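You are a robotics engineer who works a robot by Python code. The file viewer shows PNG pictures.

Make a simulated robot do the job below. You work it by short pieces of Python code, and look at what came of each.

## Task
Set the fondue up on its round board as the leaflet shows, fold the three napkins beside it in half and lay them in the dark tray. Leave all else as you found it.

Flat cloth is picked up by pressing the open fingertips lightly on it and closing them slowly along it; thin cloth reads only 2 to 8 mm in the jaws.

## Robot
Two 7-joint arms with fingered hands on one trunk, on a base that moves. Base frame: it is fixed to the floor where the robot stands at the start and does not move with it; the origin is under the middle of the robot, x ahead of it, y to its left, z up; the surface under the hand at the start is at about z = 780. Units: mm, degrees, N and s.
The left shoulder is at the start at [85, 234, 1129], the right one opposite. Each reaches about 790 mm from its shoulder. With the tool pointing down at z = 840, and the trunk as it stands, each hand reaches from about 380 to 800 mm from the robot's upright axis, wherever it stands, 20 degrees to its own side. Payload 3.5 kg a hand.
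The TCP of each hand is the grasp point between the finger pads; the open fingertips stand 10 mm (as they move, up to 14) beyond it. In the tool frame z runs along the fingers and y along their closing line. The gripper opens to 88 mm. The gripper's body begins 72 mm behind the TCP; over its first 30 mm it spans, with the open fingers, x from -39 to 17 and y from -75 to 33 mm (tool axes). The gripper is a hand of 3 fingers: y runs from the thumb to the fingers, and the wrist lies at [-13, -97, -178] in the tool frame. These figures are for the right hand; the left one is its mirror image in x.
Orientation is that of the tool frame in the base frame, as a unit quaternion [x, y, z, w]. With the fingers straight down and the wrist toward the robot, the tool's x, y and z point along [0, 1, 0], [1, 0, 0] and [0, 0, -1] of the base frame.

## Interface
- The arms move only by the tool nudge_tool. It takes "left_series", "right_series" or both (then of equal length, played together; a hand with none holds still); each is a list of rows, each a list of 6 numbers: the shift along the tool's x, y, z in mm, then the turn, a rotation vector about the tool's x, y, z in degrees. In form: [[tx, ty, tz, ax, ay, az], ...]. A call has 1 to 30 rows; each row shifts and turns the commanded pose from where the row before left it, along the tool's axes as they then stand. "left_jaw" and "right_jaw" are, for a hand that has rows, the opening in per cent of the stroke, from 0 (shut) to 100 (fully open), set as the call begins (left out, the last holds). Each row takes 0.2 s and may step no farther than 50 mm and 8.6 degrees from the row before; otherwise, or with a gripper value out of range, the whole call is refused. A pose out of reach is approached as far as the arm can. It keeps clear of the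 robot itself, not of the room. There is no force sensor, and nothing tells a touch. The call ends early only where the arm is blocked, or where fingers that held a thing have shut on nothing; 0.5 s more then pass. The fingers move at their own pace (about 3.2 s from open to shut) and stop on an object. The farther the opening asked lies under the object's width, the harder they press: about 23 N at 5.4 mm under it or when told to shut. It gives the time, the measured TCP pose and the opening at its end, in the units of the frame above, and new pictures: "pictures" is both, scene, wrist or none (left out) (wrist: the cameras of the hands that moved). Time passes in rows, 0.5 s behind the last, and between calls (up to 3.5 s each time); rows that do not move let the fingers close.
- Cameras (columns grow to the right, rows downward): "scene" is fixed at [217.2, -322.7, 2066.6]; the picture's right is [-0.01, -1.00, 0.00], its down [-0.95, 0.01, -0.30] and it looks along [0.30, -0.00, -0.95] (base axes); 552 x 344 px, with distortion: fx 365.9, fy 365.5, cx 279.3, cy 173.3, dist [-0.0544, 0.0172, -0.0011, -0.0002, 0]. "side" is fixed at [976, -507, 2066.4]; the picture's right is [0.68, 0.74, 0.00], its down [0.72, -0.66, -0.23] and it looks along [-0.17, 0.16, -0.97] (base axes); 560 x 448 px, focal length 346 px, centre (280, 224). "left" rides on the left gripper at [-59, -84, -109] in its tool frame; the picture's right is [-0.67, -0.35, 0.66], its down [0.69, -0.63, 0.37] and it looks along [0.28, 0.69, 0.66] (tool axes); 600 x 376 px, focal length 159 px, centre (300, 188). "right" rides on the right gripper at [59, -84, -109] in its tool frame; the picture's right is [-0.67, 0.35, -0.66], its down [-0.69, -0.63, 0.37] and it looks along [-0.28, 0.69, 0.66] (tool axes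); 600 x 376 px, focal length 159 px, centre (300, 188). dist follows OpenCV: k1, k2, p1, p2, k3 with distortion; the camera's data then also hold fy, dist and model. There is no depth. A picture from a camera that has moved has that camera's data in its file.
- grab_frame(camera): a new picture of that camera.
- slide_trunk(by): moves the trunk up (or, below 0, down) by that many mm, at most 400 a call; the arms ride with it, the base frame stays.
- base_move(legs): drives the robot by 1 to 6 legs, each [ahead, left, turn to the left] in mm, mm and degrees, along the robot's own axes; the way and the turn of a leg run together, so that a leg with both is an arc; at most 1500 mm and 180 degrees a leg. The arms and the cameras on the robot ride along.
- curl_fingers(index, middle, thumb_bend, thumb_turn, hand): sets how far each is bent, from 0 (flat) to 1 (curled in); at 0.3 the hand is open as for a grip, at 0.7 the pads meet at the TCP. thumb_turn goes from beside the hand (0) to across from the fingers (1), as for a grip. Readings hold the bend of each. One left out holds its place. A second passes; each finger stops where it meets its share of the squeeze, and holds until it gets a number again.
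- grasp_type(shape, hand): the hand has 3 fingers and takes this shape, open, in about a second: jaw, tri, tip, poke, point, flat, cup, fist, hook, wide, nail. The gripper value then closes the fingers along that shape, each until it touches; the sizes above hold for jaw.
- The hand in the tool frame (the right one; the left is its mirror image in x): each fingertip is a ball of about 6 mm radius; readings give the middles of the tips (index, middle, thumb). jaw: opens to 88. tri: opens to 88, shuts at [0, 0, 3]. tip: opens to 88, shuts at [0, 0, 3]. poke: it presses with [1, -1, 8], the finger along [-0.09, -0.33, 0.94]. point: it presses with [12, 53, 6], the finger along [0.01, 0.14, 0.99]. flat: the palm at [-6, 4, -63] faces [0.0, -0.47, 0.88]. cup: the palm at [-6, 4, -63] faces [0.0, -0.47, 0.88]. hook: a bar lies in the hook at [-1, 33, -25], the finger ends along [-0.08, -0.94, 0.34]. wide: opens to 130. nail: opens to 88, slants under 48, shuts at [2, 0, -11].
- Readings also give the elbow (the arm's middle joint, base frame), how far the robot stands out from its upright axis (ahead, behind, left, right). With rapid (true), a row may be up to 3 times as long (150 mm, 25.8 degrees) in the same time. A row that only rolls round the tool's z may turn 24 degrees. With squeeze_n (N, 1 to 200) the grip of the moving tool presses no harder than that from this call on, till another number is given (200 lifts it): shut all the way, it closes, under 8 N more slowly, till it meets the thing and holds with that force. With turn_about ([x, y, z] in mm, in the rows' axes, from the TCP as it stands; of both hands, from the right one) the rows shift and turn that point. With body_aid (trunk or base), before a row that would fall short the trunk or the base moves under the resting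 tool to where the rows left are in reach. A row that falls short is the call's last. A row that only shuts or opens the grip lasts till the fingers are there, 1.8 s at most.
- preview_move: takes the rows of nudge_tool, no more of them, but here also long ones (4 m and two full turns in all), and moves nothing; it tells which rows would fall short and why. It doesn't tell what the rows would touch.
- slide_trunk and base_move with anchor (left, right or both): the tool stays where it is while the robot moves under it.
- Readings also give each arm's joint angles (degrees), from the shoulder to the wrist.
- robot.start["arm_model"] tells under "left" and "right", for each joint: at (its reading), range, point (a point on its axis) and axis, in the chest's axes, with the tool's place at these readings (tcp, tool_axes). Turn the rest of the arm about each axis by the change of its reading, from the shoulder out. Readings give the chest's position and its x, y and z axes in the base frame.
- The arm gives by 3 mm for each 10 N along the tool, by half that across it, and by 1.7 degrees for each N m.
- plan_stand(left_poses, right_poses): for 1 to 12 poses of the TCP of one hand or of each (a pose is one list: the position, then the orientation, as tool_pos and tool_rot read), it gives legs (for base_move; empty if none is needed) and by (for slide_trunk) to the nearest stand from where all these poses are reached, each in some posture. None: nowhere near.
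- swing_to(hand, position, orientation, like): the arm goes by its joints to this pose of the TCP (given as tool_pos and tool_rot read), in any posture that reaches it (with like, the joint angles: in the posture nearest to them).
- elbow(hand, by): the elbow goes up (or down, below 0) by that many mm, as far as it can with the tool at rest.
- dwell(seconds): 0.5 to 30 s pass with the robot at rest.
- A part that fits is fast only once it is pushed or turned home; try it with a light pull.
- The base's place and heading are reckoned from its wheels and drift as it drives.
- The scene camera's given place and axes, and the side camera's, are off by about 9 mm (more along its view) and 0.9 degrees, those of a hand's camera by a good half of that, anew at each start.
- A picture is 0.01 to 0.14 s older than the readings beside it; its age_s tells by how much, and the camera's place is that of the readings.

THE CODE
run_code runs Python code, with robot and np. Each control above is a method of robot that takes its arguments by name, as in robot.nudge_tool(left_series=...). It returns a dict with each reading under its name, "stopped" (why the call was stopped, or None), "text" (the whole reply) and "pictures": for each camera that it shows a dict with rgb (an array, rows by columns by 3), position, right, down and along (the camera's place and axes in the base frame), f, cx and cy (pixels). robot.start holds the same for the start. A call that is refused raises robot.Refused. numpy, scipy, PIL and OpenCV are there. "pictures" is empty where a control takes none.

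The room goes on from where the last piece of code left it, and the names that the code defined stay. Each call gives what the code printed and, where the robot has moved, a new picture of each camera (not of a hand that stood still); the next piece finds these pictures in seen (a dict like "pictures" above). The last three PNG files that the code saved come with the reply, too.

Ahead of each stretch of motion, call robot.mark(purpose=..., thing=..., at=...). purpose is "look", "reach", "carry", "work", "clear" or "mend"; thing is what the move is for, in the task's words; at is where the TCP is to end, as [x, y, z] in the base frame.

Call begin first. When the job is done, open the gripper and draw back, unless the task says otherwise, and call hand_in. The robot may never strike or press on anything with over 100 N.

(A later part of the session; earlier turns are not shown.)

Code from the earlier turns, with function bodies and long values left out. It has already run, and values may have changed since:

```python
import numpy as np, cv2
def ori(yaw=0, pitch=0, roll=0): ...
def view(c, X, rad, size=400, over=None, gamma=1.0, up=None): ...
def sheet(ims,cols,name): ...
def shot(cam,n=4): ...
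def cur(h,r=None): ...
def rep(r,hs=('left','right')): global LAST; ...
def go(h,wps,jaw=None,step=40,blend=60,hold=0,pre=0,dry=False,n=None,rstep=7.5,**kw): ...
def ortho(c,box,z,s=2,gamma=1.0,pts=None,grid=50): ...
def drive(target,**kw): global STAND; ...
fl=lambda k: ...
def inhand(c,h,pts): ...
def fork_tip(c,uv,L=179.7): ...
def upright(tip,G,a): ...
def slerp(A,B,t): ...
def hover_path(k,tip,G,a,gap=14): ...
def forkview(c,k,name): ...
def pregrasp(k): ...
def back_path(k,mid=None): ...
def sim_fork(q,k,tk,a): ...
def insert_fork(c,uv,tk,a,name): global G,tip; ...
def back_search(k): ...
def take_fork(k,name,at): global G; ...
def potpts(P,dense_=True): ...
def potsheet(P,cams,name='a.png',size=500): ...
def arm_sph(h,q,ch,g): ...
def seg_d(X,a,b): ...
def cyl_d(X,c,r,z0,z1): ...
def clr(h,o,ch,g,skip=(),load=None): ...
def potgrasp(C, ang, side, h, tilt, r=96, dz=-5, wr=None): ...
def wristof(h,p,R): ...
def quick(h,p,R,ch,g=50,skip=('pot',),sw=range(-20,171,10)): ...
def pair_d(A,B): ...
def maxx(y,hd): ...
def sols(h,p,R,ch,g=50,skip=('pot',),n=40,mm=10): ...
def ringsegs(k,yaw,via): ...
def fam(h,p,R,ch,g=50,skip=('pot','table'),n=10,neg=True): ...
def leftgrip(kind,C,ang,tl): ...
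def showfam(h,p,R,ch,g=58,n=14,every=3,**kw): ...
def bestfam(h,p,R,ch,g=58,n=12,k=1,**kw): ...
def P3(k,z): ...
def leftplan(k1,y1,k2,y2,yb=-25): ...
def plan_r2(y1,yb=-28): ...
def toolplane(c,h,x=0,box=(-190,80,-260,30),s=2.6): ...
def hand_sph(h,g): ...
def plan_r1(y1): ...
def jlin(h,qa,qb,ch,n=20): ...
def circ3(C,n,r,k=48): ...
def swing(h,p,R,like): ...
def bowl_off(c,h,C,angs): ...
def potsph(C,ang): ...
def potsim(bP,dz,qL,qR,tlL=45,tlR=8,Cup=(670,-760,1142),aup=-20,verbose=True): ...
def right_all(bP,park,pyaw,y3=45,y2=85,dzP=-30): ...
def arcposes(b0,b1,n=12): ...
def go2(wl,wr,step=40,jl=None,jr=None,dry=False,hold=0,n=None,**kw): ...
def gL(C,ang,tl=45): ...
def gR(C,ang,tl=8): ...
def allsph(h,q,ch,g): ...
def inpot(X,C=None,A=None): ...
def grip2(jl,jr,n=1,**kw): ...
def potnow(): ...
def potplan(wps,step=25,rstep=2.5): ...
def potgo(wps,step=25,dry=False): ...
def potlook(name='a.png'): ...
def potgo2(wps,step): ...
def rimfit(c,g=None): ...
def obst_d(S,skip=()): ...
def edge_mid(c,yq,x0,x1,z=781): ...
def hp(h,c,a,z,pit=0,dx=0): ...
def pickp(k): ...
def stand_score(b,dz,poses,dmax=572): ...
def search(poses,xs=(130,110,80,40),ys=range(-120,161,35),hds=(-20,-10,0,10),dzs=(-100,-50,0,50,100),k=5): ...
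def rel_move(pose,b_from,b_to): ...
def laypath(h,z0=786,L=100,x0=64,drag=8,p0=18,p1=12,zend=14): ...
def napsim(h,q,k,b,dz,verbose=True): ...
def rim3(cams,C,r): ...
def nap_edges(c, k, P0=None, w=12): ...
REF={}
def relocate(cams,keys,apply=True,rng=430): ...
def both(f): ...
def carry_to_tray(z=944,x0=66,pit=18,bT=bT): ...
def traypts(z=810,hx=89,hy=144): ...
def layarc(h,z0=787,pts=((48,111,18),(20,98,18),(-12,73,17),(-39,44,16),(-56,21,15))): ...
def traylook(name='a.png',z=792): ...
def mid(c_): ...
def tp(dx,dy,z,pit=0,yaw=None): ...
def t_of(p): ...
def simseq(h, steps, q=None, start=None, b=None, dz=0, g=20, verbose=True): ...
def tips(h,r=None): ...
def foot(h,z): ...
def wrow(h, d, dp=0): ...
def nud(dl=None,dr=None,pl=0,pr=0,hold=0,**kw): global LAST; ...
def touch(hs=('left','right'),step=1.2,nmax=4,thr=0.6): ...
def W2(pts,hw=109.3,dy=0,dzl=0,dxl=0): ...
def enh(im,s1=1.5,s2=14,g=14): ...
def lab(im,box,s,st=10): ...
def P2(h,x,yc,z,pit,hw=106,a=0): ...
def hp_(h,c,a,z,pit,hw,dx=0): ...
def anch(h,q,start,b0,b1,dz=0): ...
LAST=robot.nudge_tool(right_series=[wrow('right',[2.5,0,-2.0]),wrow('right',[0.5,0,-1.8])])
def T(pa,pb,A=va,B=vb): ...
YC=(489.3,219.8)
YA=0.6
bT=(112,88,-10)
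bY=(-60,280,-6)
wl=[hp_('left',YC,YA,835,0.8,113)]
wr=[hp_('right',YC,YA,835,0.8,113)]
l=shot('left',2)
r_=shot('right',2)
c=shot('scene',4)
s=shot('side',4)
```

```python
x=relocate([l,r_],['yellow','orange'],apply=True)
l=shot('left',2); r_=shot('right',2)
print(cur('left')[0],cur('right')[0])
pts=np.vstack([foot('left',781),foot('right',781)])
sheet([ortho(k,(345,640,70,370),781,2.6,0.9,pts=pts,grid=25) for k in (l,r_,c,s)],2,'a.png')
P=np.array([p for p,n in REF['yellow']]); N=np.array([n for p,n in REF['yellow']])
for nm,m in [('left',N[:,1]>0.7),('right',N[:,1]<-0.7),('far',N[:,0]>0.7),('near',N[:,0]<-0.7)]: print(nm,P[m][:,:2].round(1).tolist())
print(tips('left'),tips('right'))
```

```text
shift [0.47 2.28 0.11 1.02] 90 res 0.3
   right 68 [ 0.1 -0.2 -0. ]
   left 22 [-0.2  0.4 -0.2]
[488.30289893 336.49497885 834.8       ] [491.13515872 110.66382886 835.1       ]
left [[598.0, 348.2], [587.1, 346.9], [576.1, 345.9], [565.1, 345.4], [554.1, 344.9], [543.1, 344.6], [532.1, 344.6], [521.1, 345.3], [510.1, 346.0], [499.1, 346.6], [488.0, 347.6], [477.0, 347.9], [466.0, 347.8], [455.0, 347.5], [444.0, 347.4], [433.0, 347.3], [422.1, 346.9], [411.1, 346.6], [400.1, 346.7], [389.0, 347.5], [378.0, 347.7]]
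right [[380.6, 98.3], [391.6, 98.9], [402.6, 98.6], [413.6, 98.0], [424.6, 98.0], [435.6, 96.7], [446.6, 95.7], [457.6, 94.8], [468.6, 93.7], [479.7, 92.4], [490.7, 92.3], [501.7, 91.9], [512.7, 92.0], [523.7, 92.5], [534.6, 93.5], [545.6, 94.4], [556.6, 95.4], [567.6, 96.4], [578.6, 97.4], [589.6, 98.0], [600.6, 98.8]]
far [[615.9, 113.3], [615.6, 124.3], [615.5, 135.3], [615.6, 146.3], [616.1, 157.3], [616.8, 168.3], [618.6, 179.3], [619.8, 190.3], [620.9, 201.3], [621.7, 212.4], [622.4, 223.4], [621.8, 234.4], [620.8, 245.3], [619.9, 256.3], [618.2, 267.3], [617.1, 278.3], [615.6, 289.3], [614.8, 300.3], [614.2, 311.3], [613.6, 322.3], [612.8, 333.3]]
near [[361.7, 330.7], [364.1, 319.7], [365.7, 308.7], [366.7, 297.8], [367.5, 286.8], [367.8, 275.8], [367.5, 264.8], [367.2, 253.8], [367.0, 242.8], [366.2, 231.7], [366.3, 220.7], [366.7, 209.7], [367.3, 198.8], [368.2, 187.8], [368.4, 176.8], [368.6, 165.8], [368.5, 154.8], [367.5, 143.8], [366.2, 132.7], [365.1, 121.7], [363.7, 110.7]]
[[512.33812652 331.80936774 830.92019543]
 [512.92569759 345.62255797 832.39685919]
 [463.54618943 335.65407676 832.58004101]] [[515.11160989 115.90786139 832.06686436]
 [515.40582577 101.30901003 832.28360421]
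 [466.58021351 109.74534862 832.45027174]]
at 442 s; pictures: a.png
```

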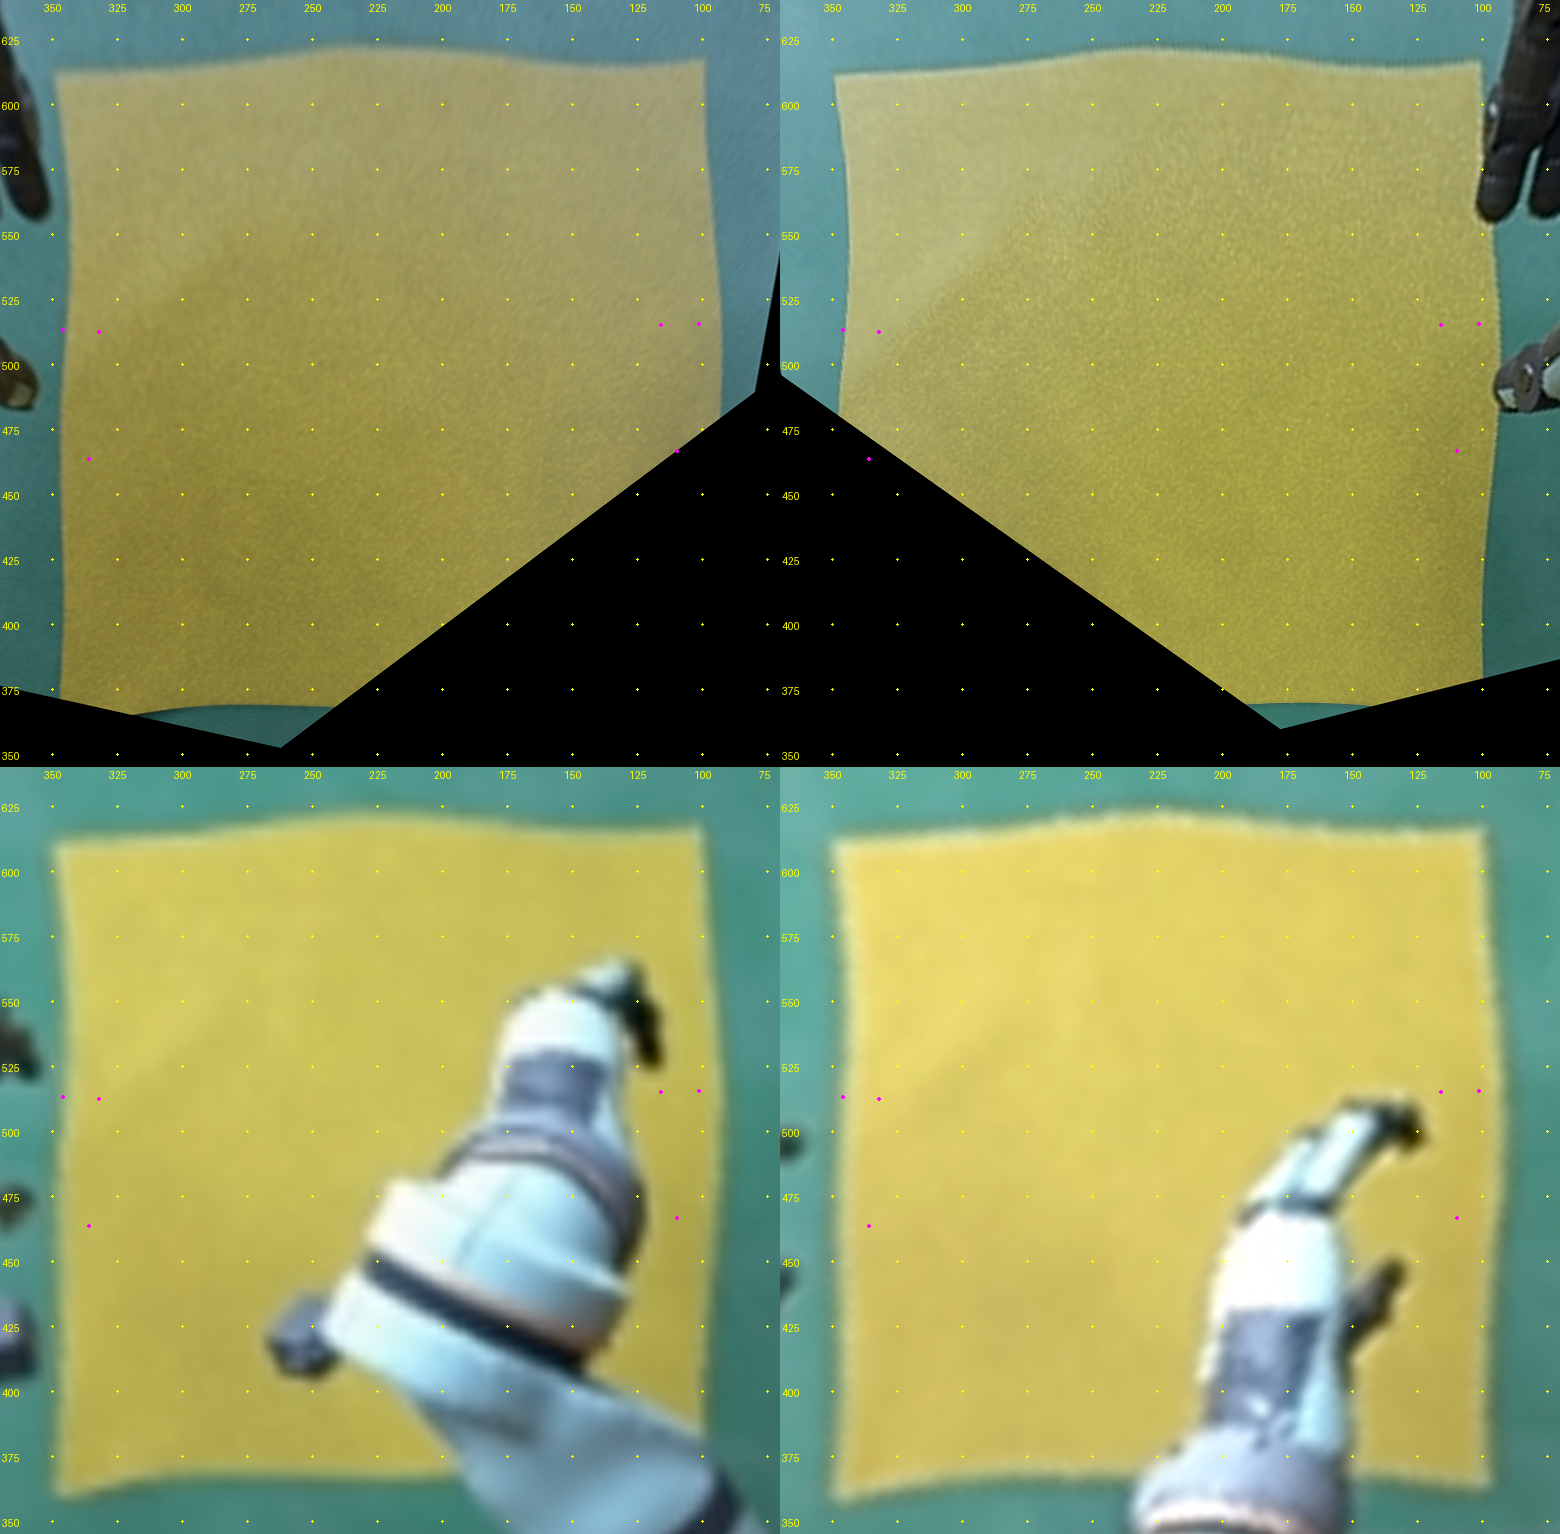

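```python
YC=(488.9,219.5); YA=0.6
wl=[hp_('left',YC,YA,797,0.8,113.3)+(5,),hp_('left',YC,YA,787.6,0.8,113.3)]; wr=[hp_('right',YC,YA,797,0.8,113.3)+(5,),hp_('right',YC,YA,787.6,0.8,113.3)]
r=go2(wl,wr,step=12)
print(tips('left').round(1),tips('right').round(1))
```

```text
t 444.1 stopped: None
left [487.6 333.3 790.6] ypr [ 0.8  0.9 -0.1] gap 36.2 q [53.1, 36.2, -51.9, 103.6, 52.2, -103.2, 103.6] elbow [307.0, 603.0, 946.0]
right [488.8 105.6 789.6] ypr [ 0.8  0.8 -0.3] gap 37.7 q [37.2, 13.5, -17.9, 97.8, 38.0, -99.0, 53.4] elbow [157.0, -18.0, 862.0]
[[512.6 328.3 787.7]
 [512.5 343.  788.8]
 [462.9 332.4 788.4]] [[512.8 110.8 786.5]
 [513.1  96.2 786.9]
 [464.2 104.6 787. ]]
at 444 s; pictures: scene, right, left, side
```

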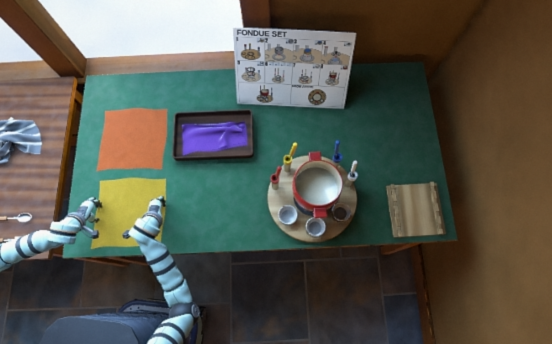

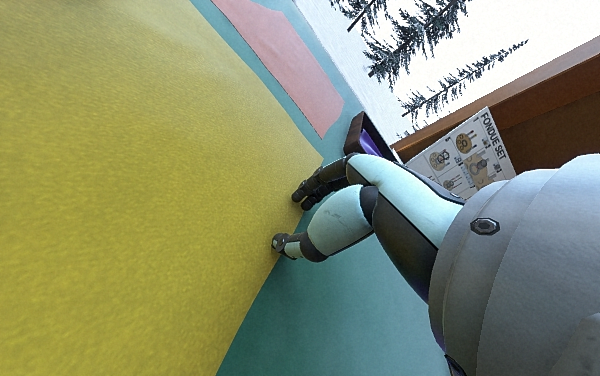

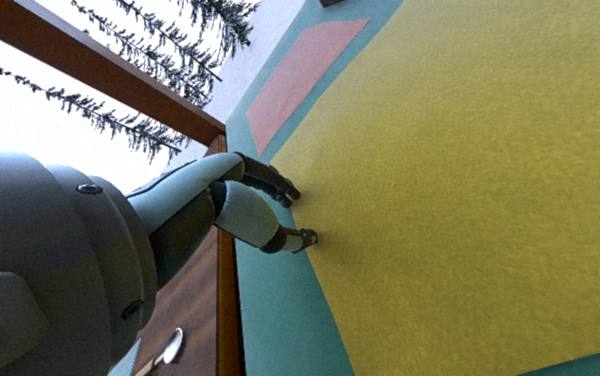

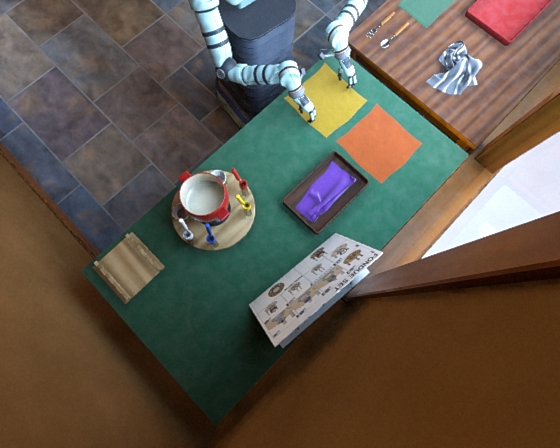

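```python
r=grip2(0,0,n=7,squeeze_n=7)
l=shot('left',2); r_=shot('right',2); c=shot('scene',4); s=shot('side',4)
sheet([ortho(k,(345,640,70,370),781,2.6,0.9,grid=25) for k in (l,r_,c,s)],2,'a.png')
sheet([view(l,cur('left')[0]+[0,-25,0],70,700,gamma=0.7)[0],view(r_,cur('right')[0]+[0,25,0],70,700,gamma=0.8)[0]],2,'b.png')
```

```text
t 447.7 stopped: None
left [487.7 333.  790.4] ypr [ 0.8  0.9 -0.1] gap 0.0 q [53.0, 36.2, -51.9, 103.7, 52.1, -103.3, 103.7] elbow [307.0, 603.0, 946.0]
right [489.  105.6 789.1] ypr [ 0.8  0.8 -0.2] gap 0.0 q [37.2, 13.5, -17.9, 97.8, 37.9, -98.9, 53.4] elbow [157.0, -19.0, 862.0]
[[-4.6, 0.2, 3.9], [9.0, -1.9, 2.9], [0.2, -12.6, 1.4]] [[5.3, -4.1, 1.2], [-9.2, -4.1, 0.9], [0.1, -11.4, 1.2]]
at 448 s; pictures: scene, right, left, side, a.png, b.png
```

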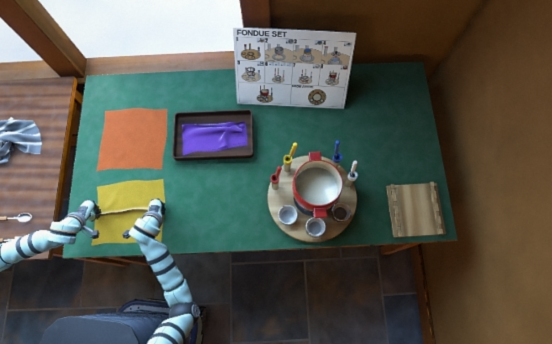

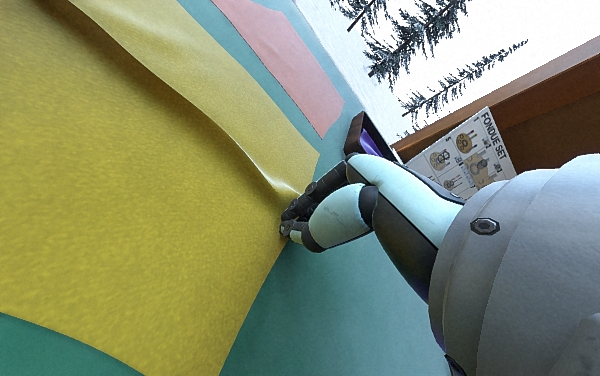

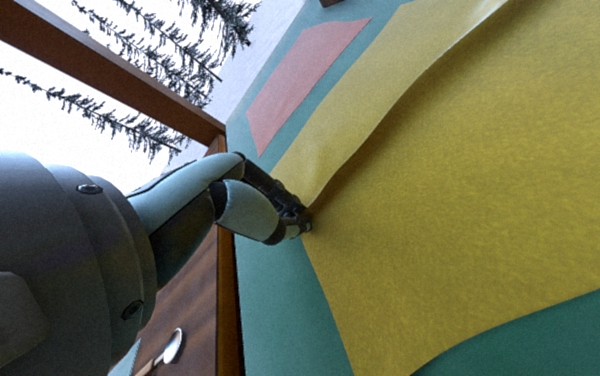

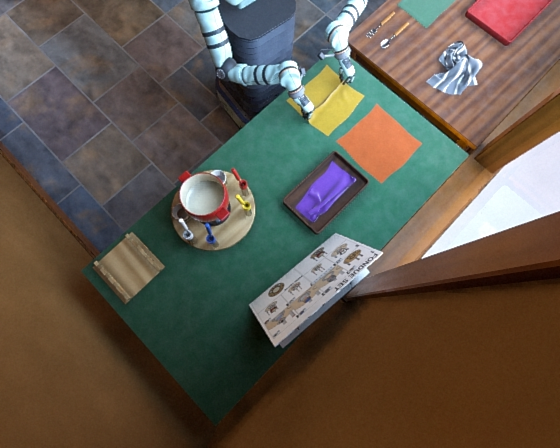

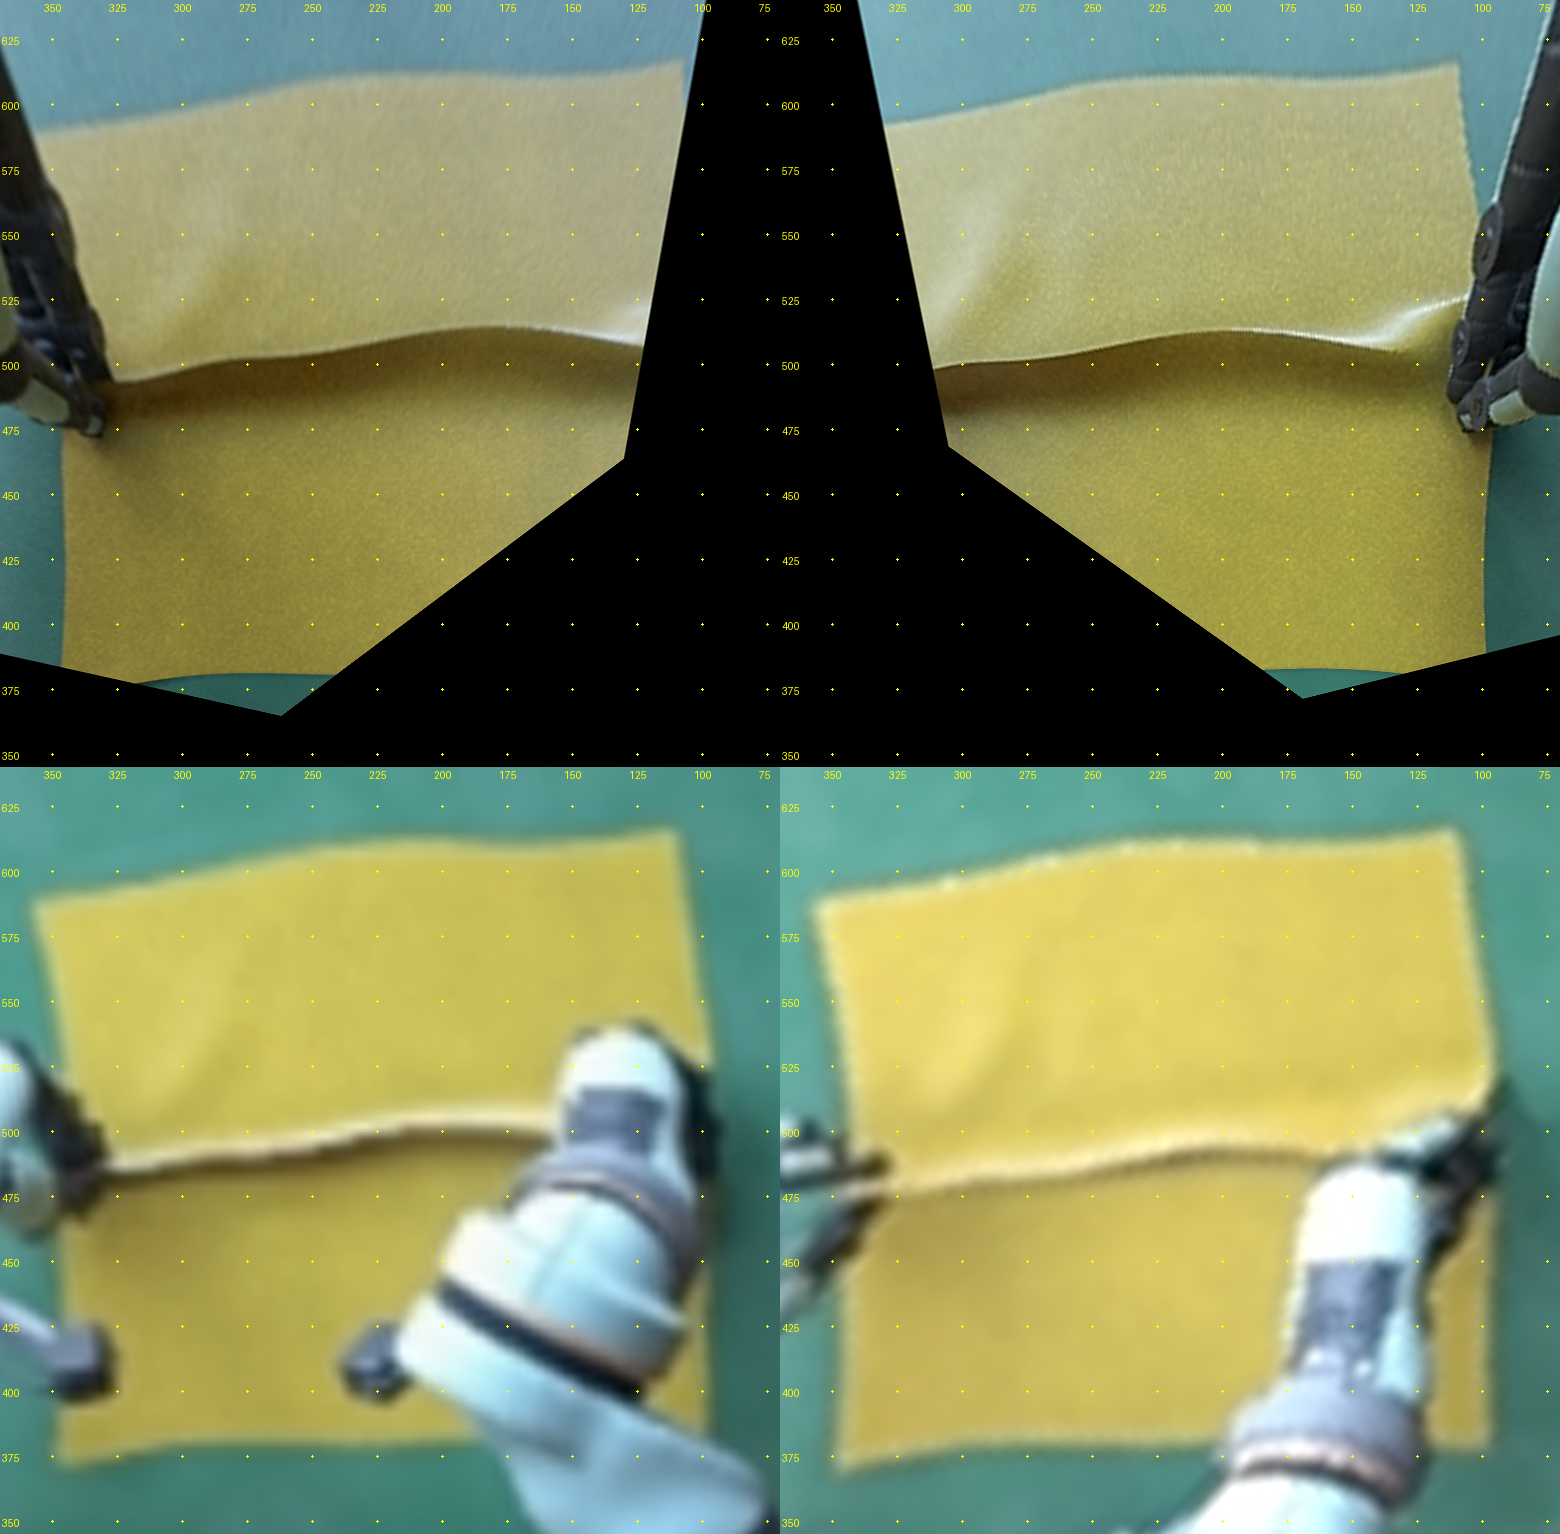

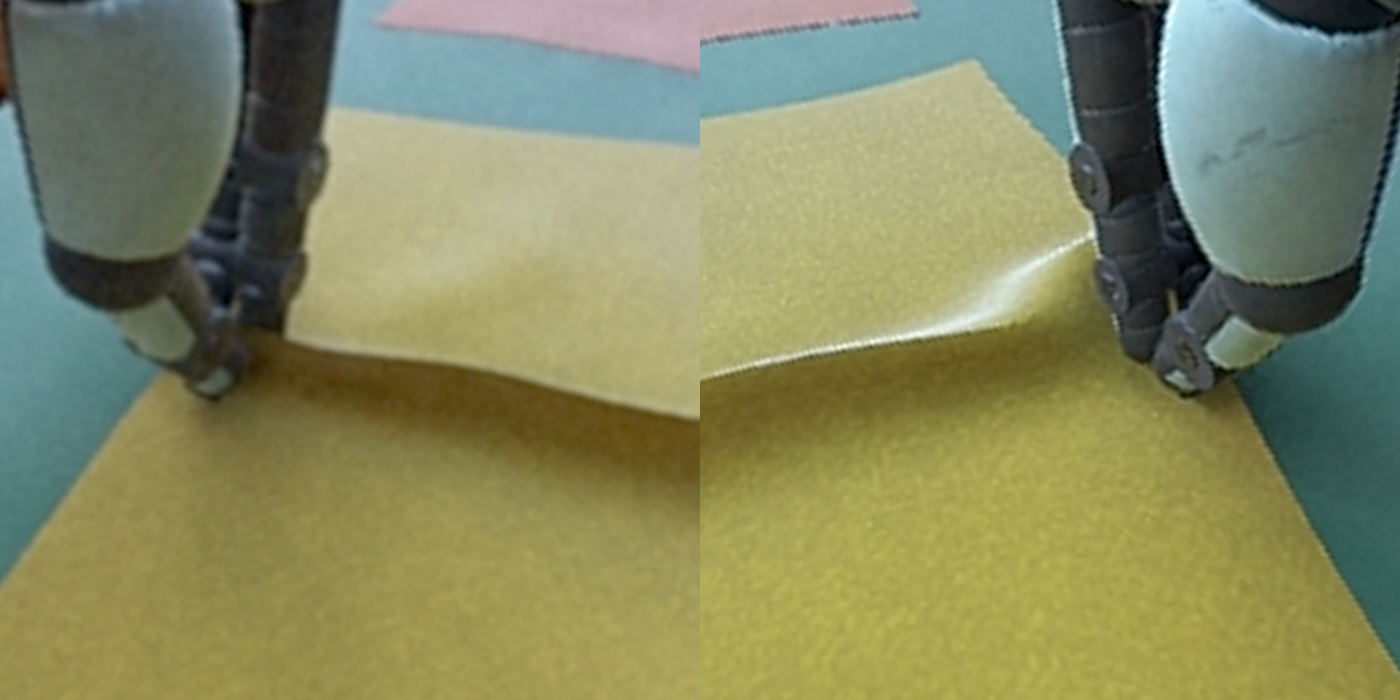

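```python
robot.mark(purpose='mend',thing='yellow napkin',at=[497,106,787])
r=go('right',[(np.array([492,105.8,806.]),ori(0.6,0.3))],step=10)
r=go('right',[(np.array([497.5,106.5,803.]),ori(0.6,0.0))],step=3,jaw=43,hold=4)
r_=shot('right',2); l=shot('left',2)
print(tips('right').round(1),LAST['right_fingertips'])
pts=foot('right',781)
sheet([ortho(k,(440,560,70,190),781,6,0.9,pts=pts,grid=10) for k in (l,r_)],2,'a.png')
```

```text
t 449.7 stopped: None
right [493.2 105.1 804.6] ypr [ 0.3  0.2 -0.2] gap 0.9 q [39.1, 12.6, -16.3, 98.0, 39.8, -103.0, 54.5] elbow [166.0, -14.0, 867.0]
t 451.3 stopped: None
right [497.6 106.2 802.7] ypr [ 0.8  0.1 -0.2] gap 41.8 q [39.7, 12.8, -16.5, 96.7, 39.8, -101.8, 53.7] elbow [169.0, -14.0, 869.0]
[[524.5 111.  800.4]
 [524.8  97.  798.7]
 [470.6 106.1 799.4]] [[4.5, 27.0, 2.3], [-9.5, 27.1, 4.1], [0.3, -27.0, 3.3]]
at 451 s; pictures: scene, right, side, a.png
```

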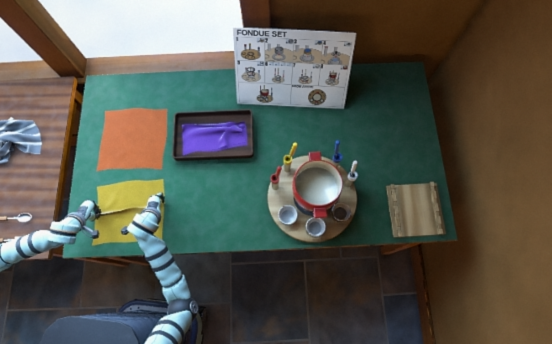

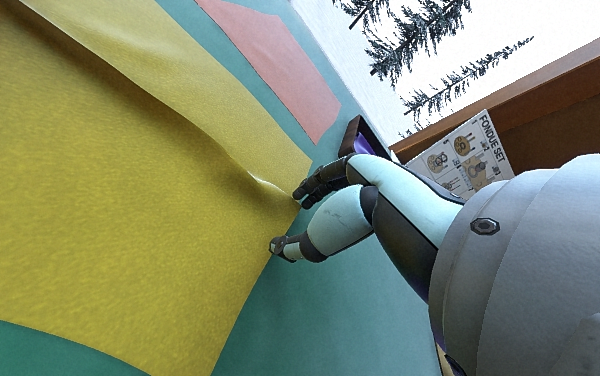

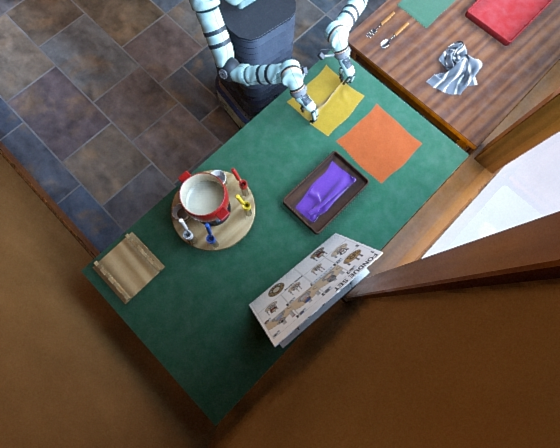

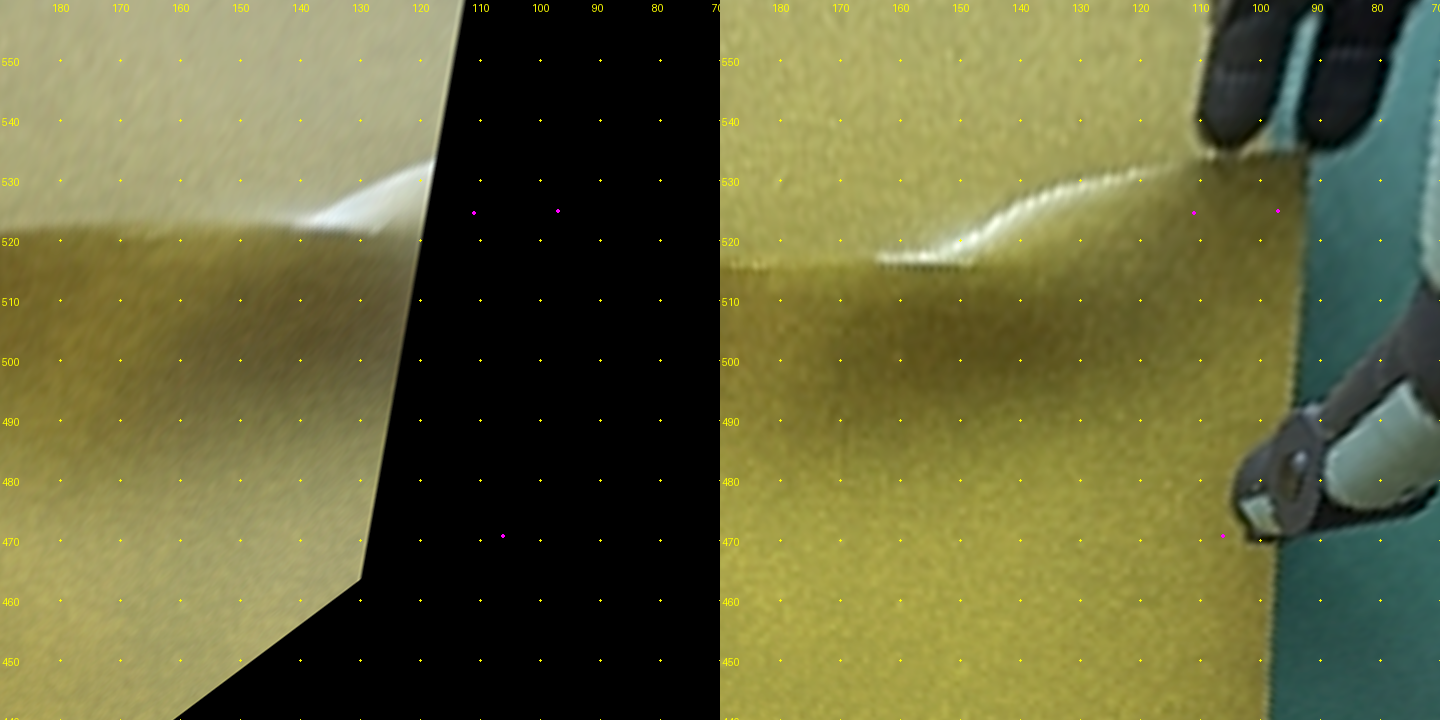

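```python
r=go('right',[(np.array([502.5,106.5,799.]),ori(0.6,9),2),(np.array([502.,106.5,792.6]),ori(0.6,9),1),(np.array([490.5,106.3,792.6]),ori(0.6,9))],step=4,rstep=4)
r_=shot('right',2); s=shot('side',4); c=shot('scene',4)
print(tips('right').round(1),LAST['right_fingertips'])
pts=foot('right',781)
sheet([ortho(k,(345,640,70,370),781,2.6,0.9,pts=pts,grid=25) for k in (r_,s)],2,'a.png')
sheet([view(r_,cur('right')[0]+[0,25,-5],70,700,gamma=0.8)[0]],1,'b.png')
```

```text
t 453.6 stopped: None
right [490.4 107.4 793.7] ypr [ 0.5  9.1 -0.1] gap 41.8 q [33.6, 15.9, -21.1, 102.2, 29.9, -88.8, 53.6] elbow [138.0, -31.0, 855.0]
[[517.4 112.2 795.7]
 [517.9  98.2 793.9]
 [465.  107.1 787.5]] [[4.5, 27.0, 2.3], [-9.5, 27.1, 4.1], [-0.1, -26.1, 2.1]]
at 454 s; pictures: scene, right, side, a.png, b.png
```

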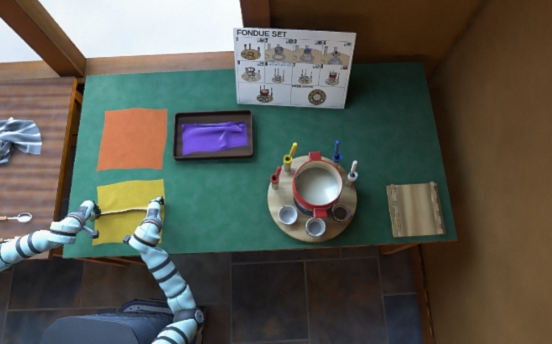

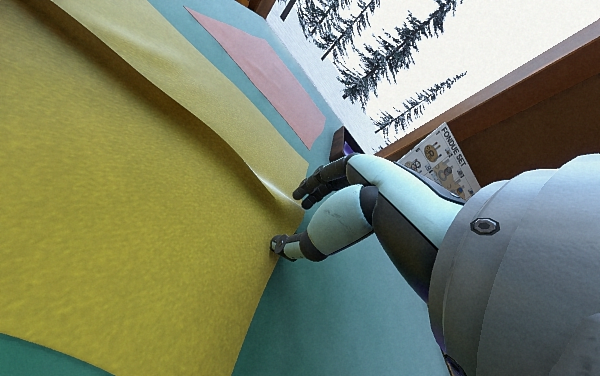

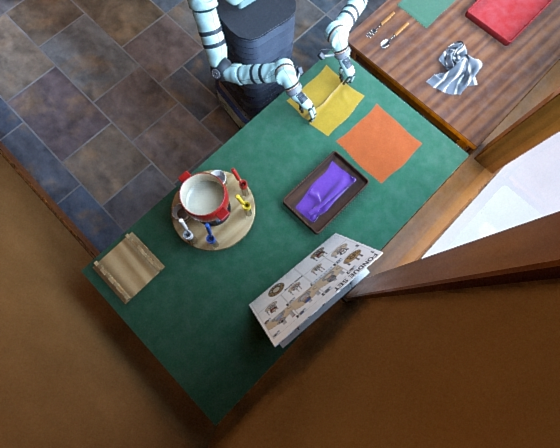

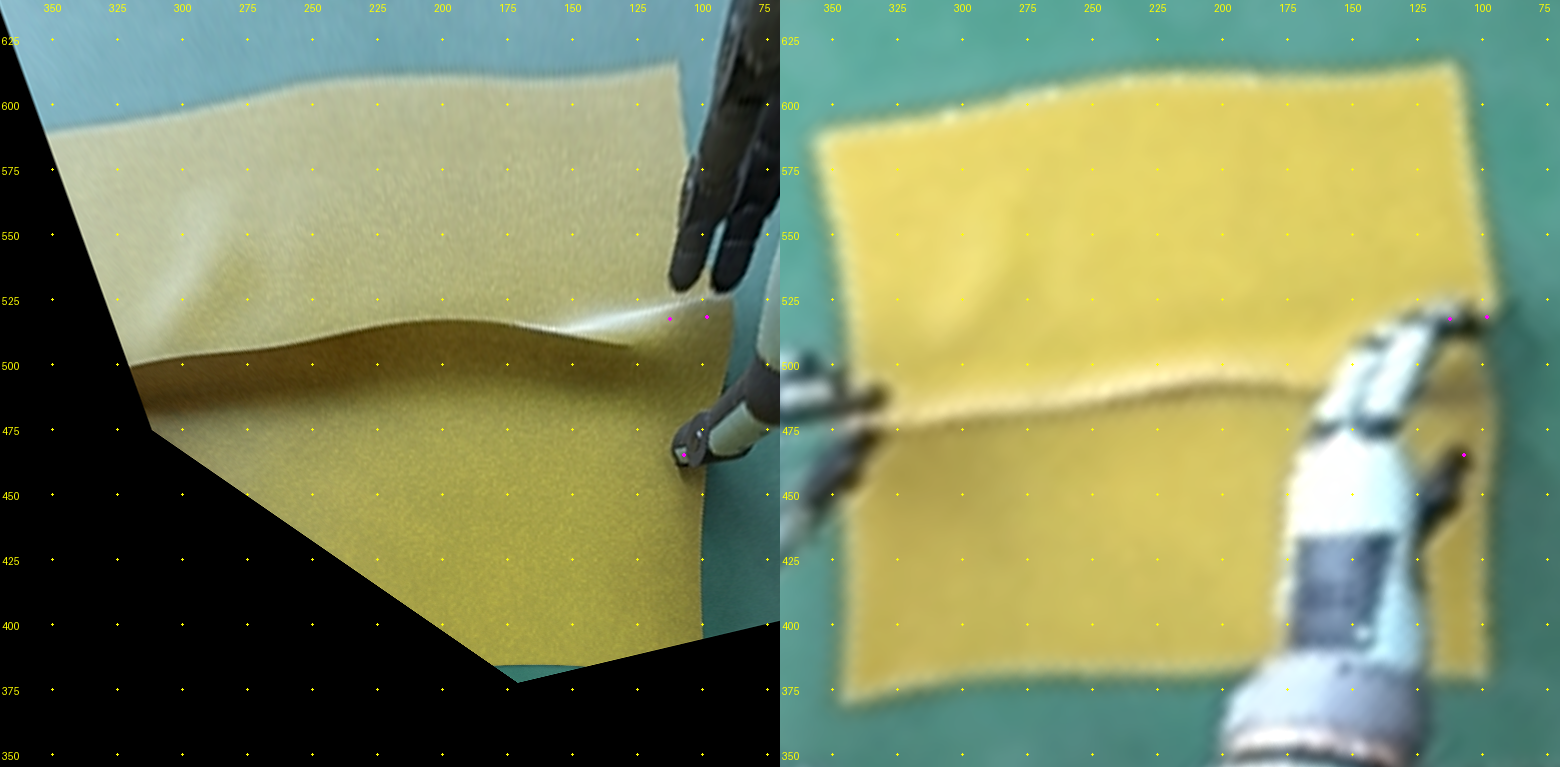

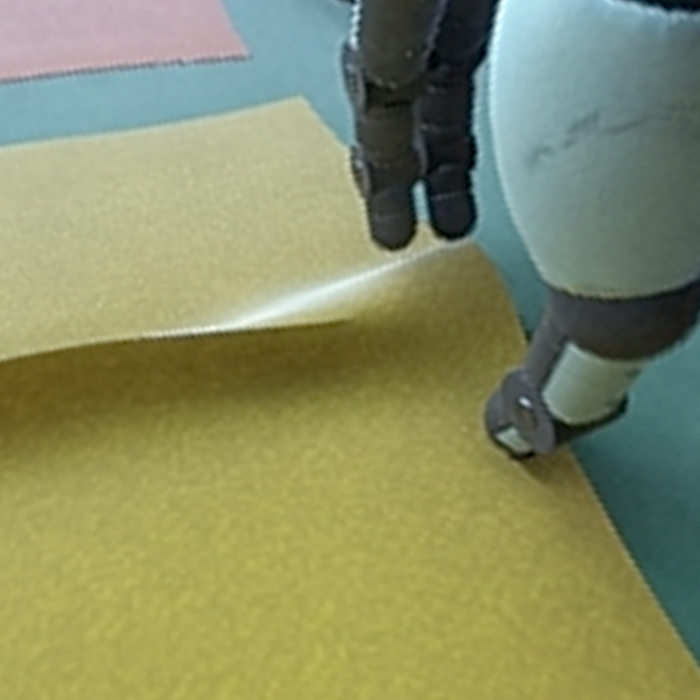

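```python
r=go('right',[(np.array([493,107,799.]),ori(0.6,8),3),(np.array([499.5,106.5,797.]),ori(0.6,2.5),3),(np.array([498.5,106.5,786.4]),ori(0.6,0.0))],step=5,rstep=4,jaw=38)
r_=shot('right',2); s=shot('side',4)
print(tips('right').round(1),LAST['right_fingertips'])
pts=foot('right',781)
sheet([ortho(k,(345,640,70,370),781,2.6,0.9,pts=pts,grid=25) for k in (r_,s)],2,'a.png')
sheet([view(r_,cur('right')[0]+[0,25,-5],70,700,gamma=0.8)[0]],1,'b.png')
```

```text
t 455.7 stopped: None
right [498.5 106.4 789.5] ypr [0.6 0.3 0.2] gap 38.3 q [39.1, 13.5, -17.8, 94.9, 38.5, -97.9, 53.3] elbow [166.0, -18.0, 868.0]
[[524.  111.6 786.5]
 [523.2  96.7 787.3]
 [473.2 106.5 787.3]] [[4.9, 25.6, 3.2], [-10.0, 24.6, 2.3], [0.4, -25.3, 2.1]]
at 456 s; pictures: scene, right, side, a.png, b.png
```

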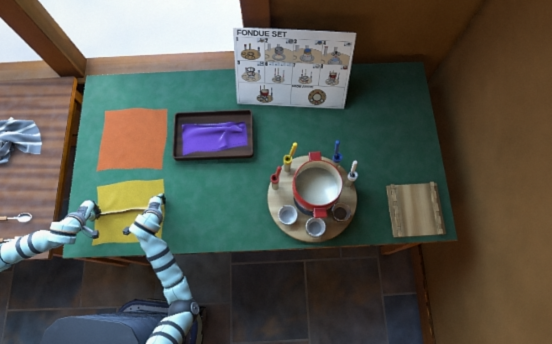

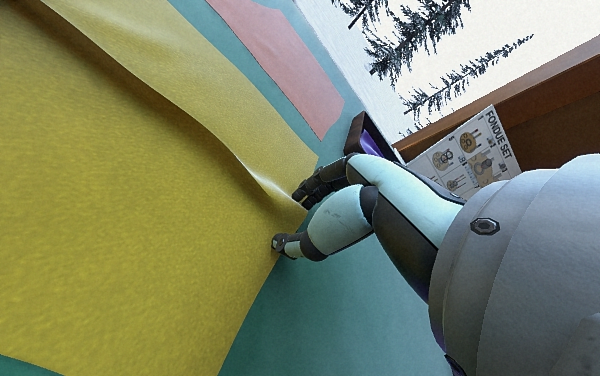

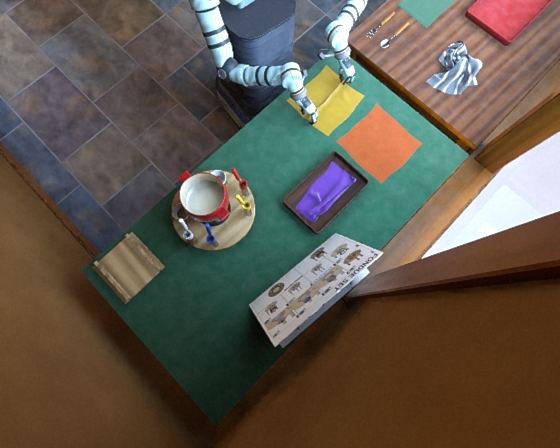

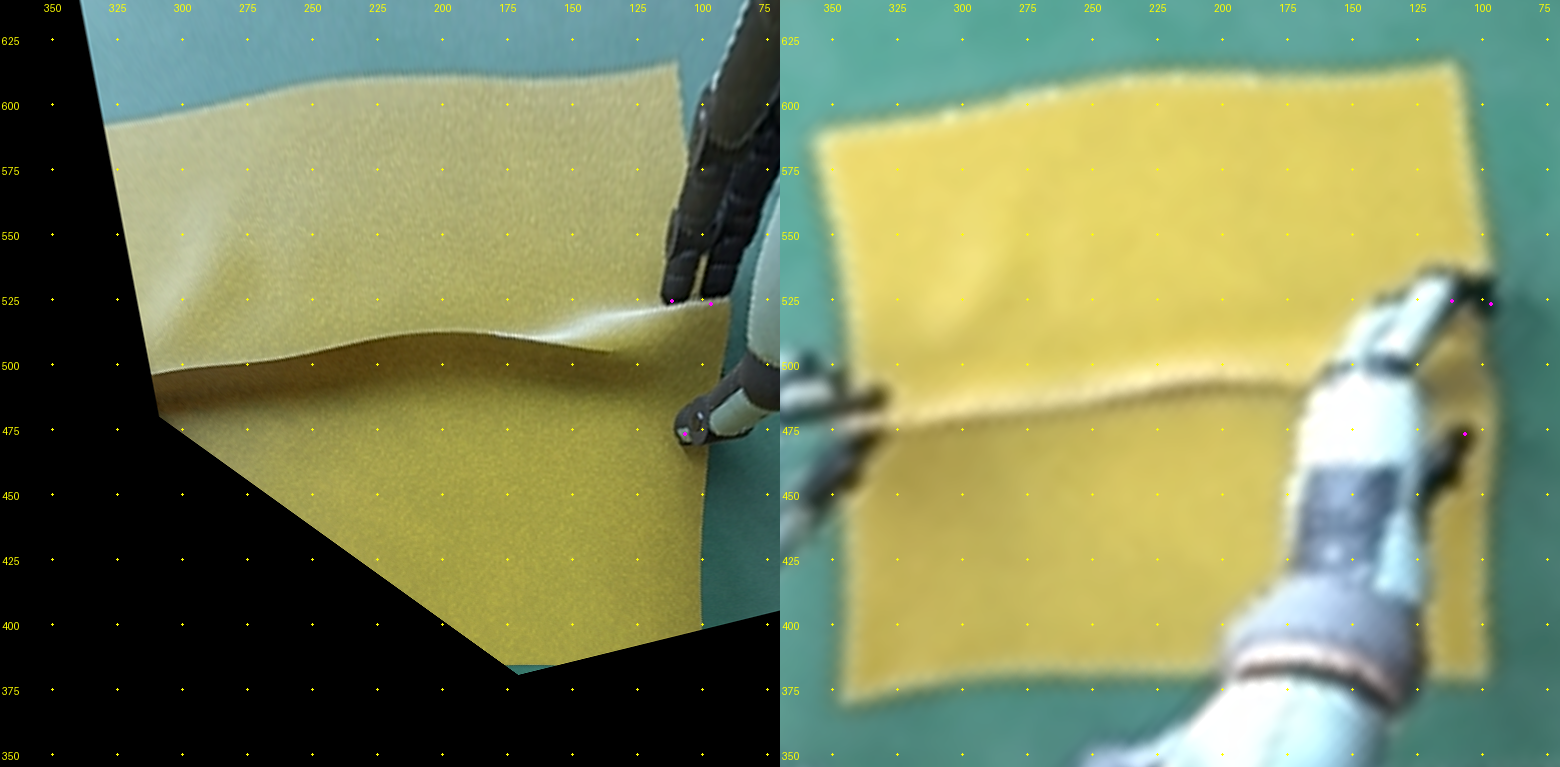

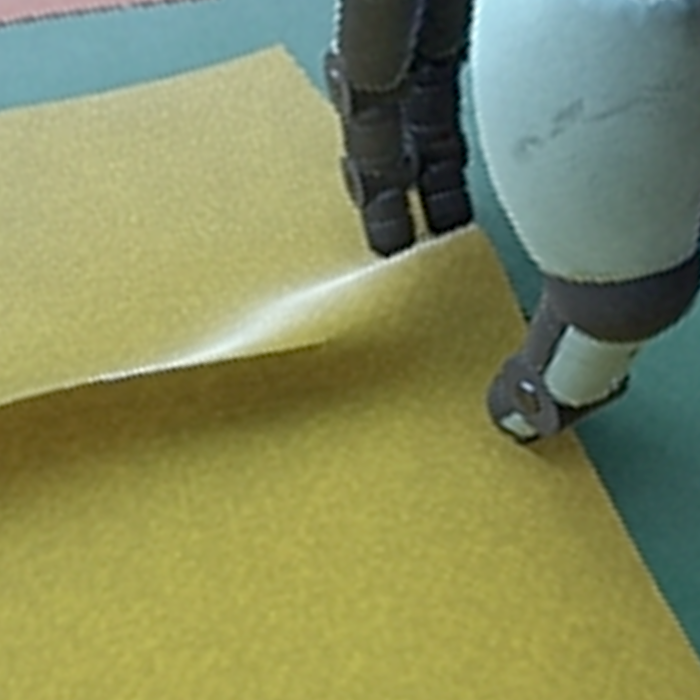

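```python
r=robot.nudge_tool(right_series=[[0]*6]*7,right_jaw=0,squeeze_n=7); rep(r); print(r['left_fingertips'],r['right_fingertips'])
l=shot('left',2); r_=shot('right',2); c=shot('scene',4); s=shot('side',4)
sheet([ortho(k,(345,640,70,370),781,2.6,0.9,grid=25) for k in (l,r_,c,s)],2,'a.png')
sheet([view(l,cur('left')[0]+[0,-25,0],70,700,gamma=0.7)[0],view(r_,cur('right')[0]+[0,25,0],70,700,gamma=0.8)[0]],2,'b.png')
```

```text
t 459.2 stopped: None
left [487.5 333.  790.5] ypr [ 0.8  0.9 -0.2] gap 0.0 q [53.0, 36.1, -52.0, 103.6, 52.1, -103.2, 103.6] elbow [307.0, 603.0, 946.0]
right [499.1 106.5 788.8] ypr [ 0.6 -0.   0.3] gap 5.8 q [39.2, 13.5, -17.7, 94.6, 38.8, -97.9, 53.2] elbow [166.0, -18.0, 868.0]
[[-4.6, 0.2, 3.9], [9.0, -1.9, 2.9], [0.2, -12.6, 1.4]] [[5.1, 3.9, 1.0], [-9.0, -0.5, 1.1], [2.2, -10.5, 0.8]]
at 459 s; pictures: scene, right, side, a.png, b.png
```

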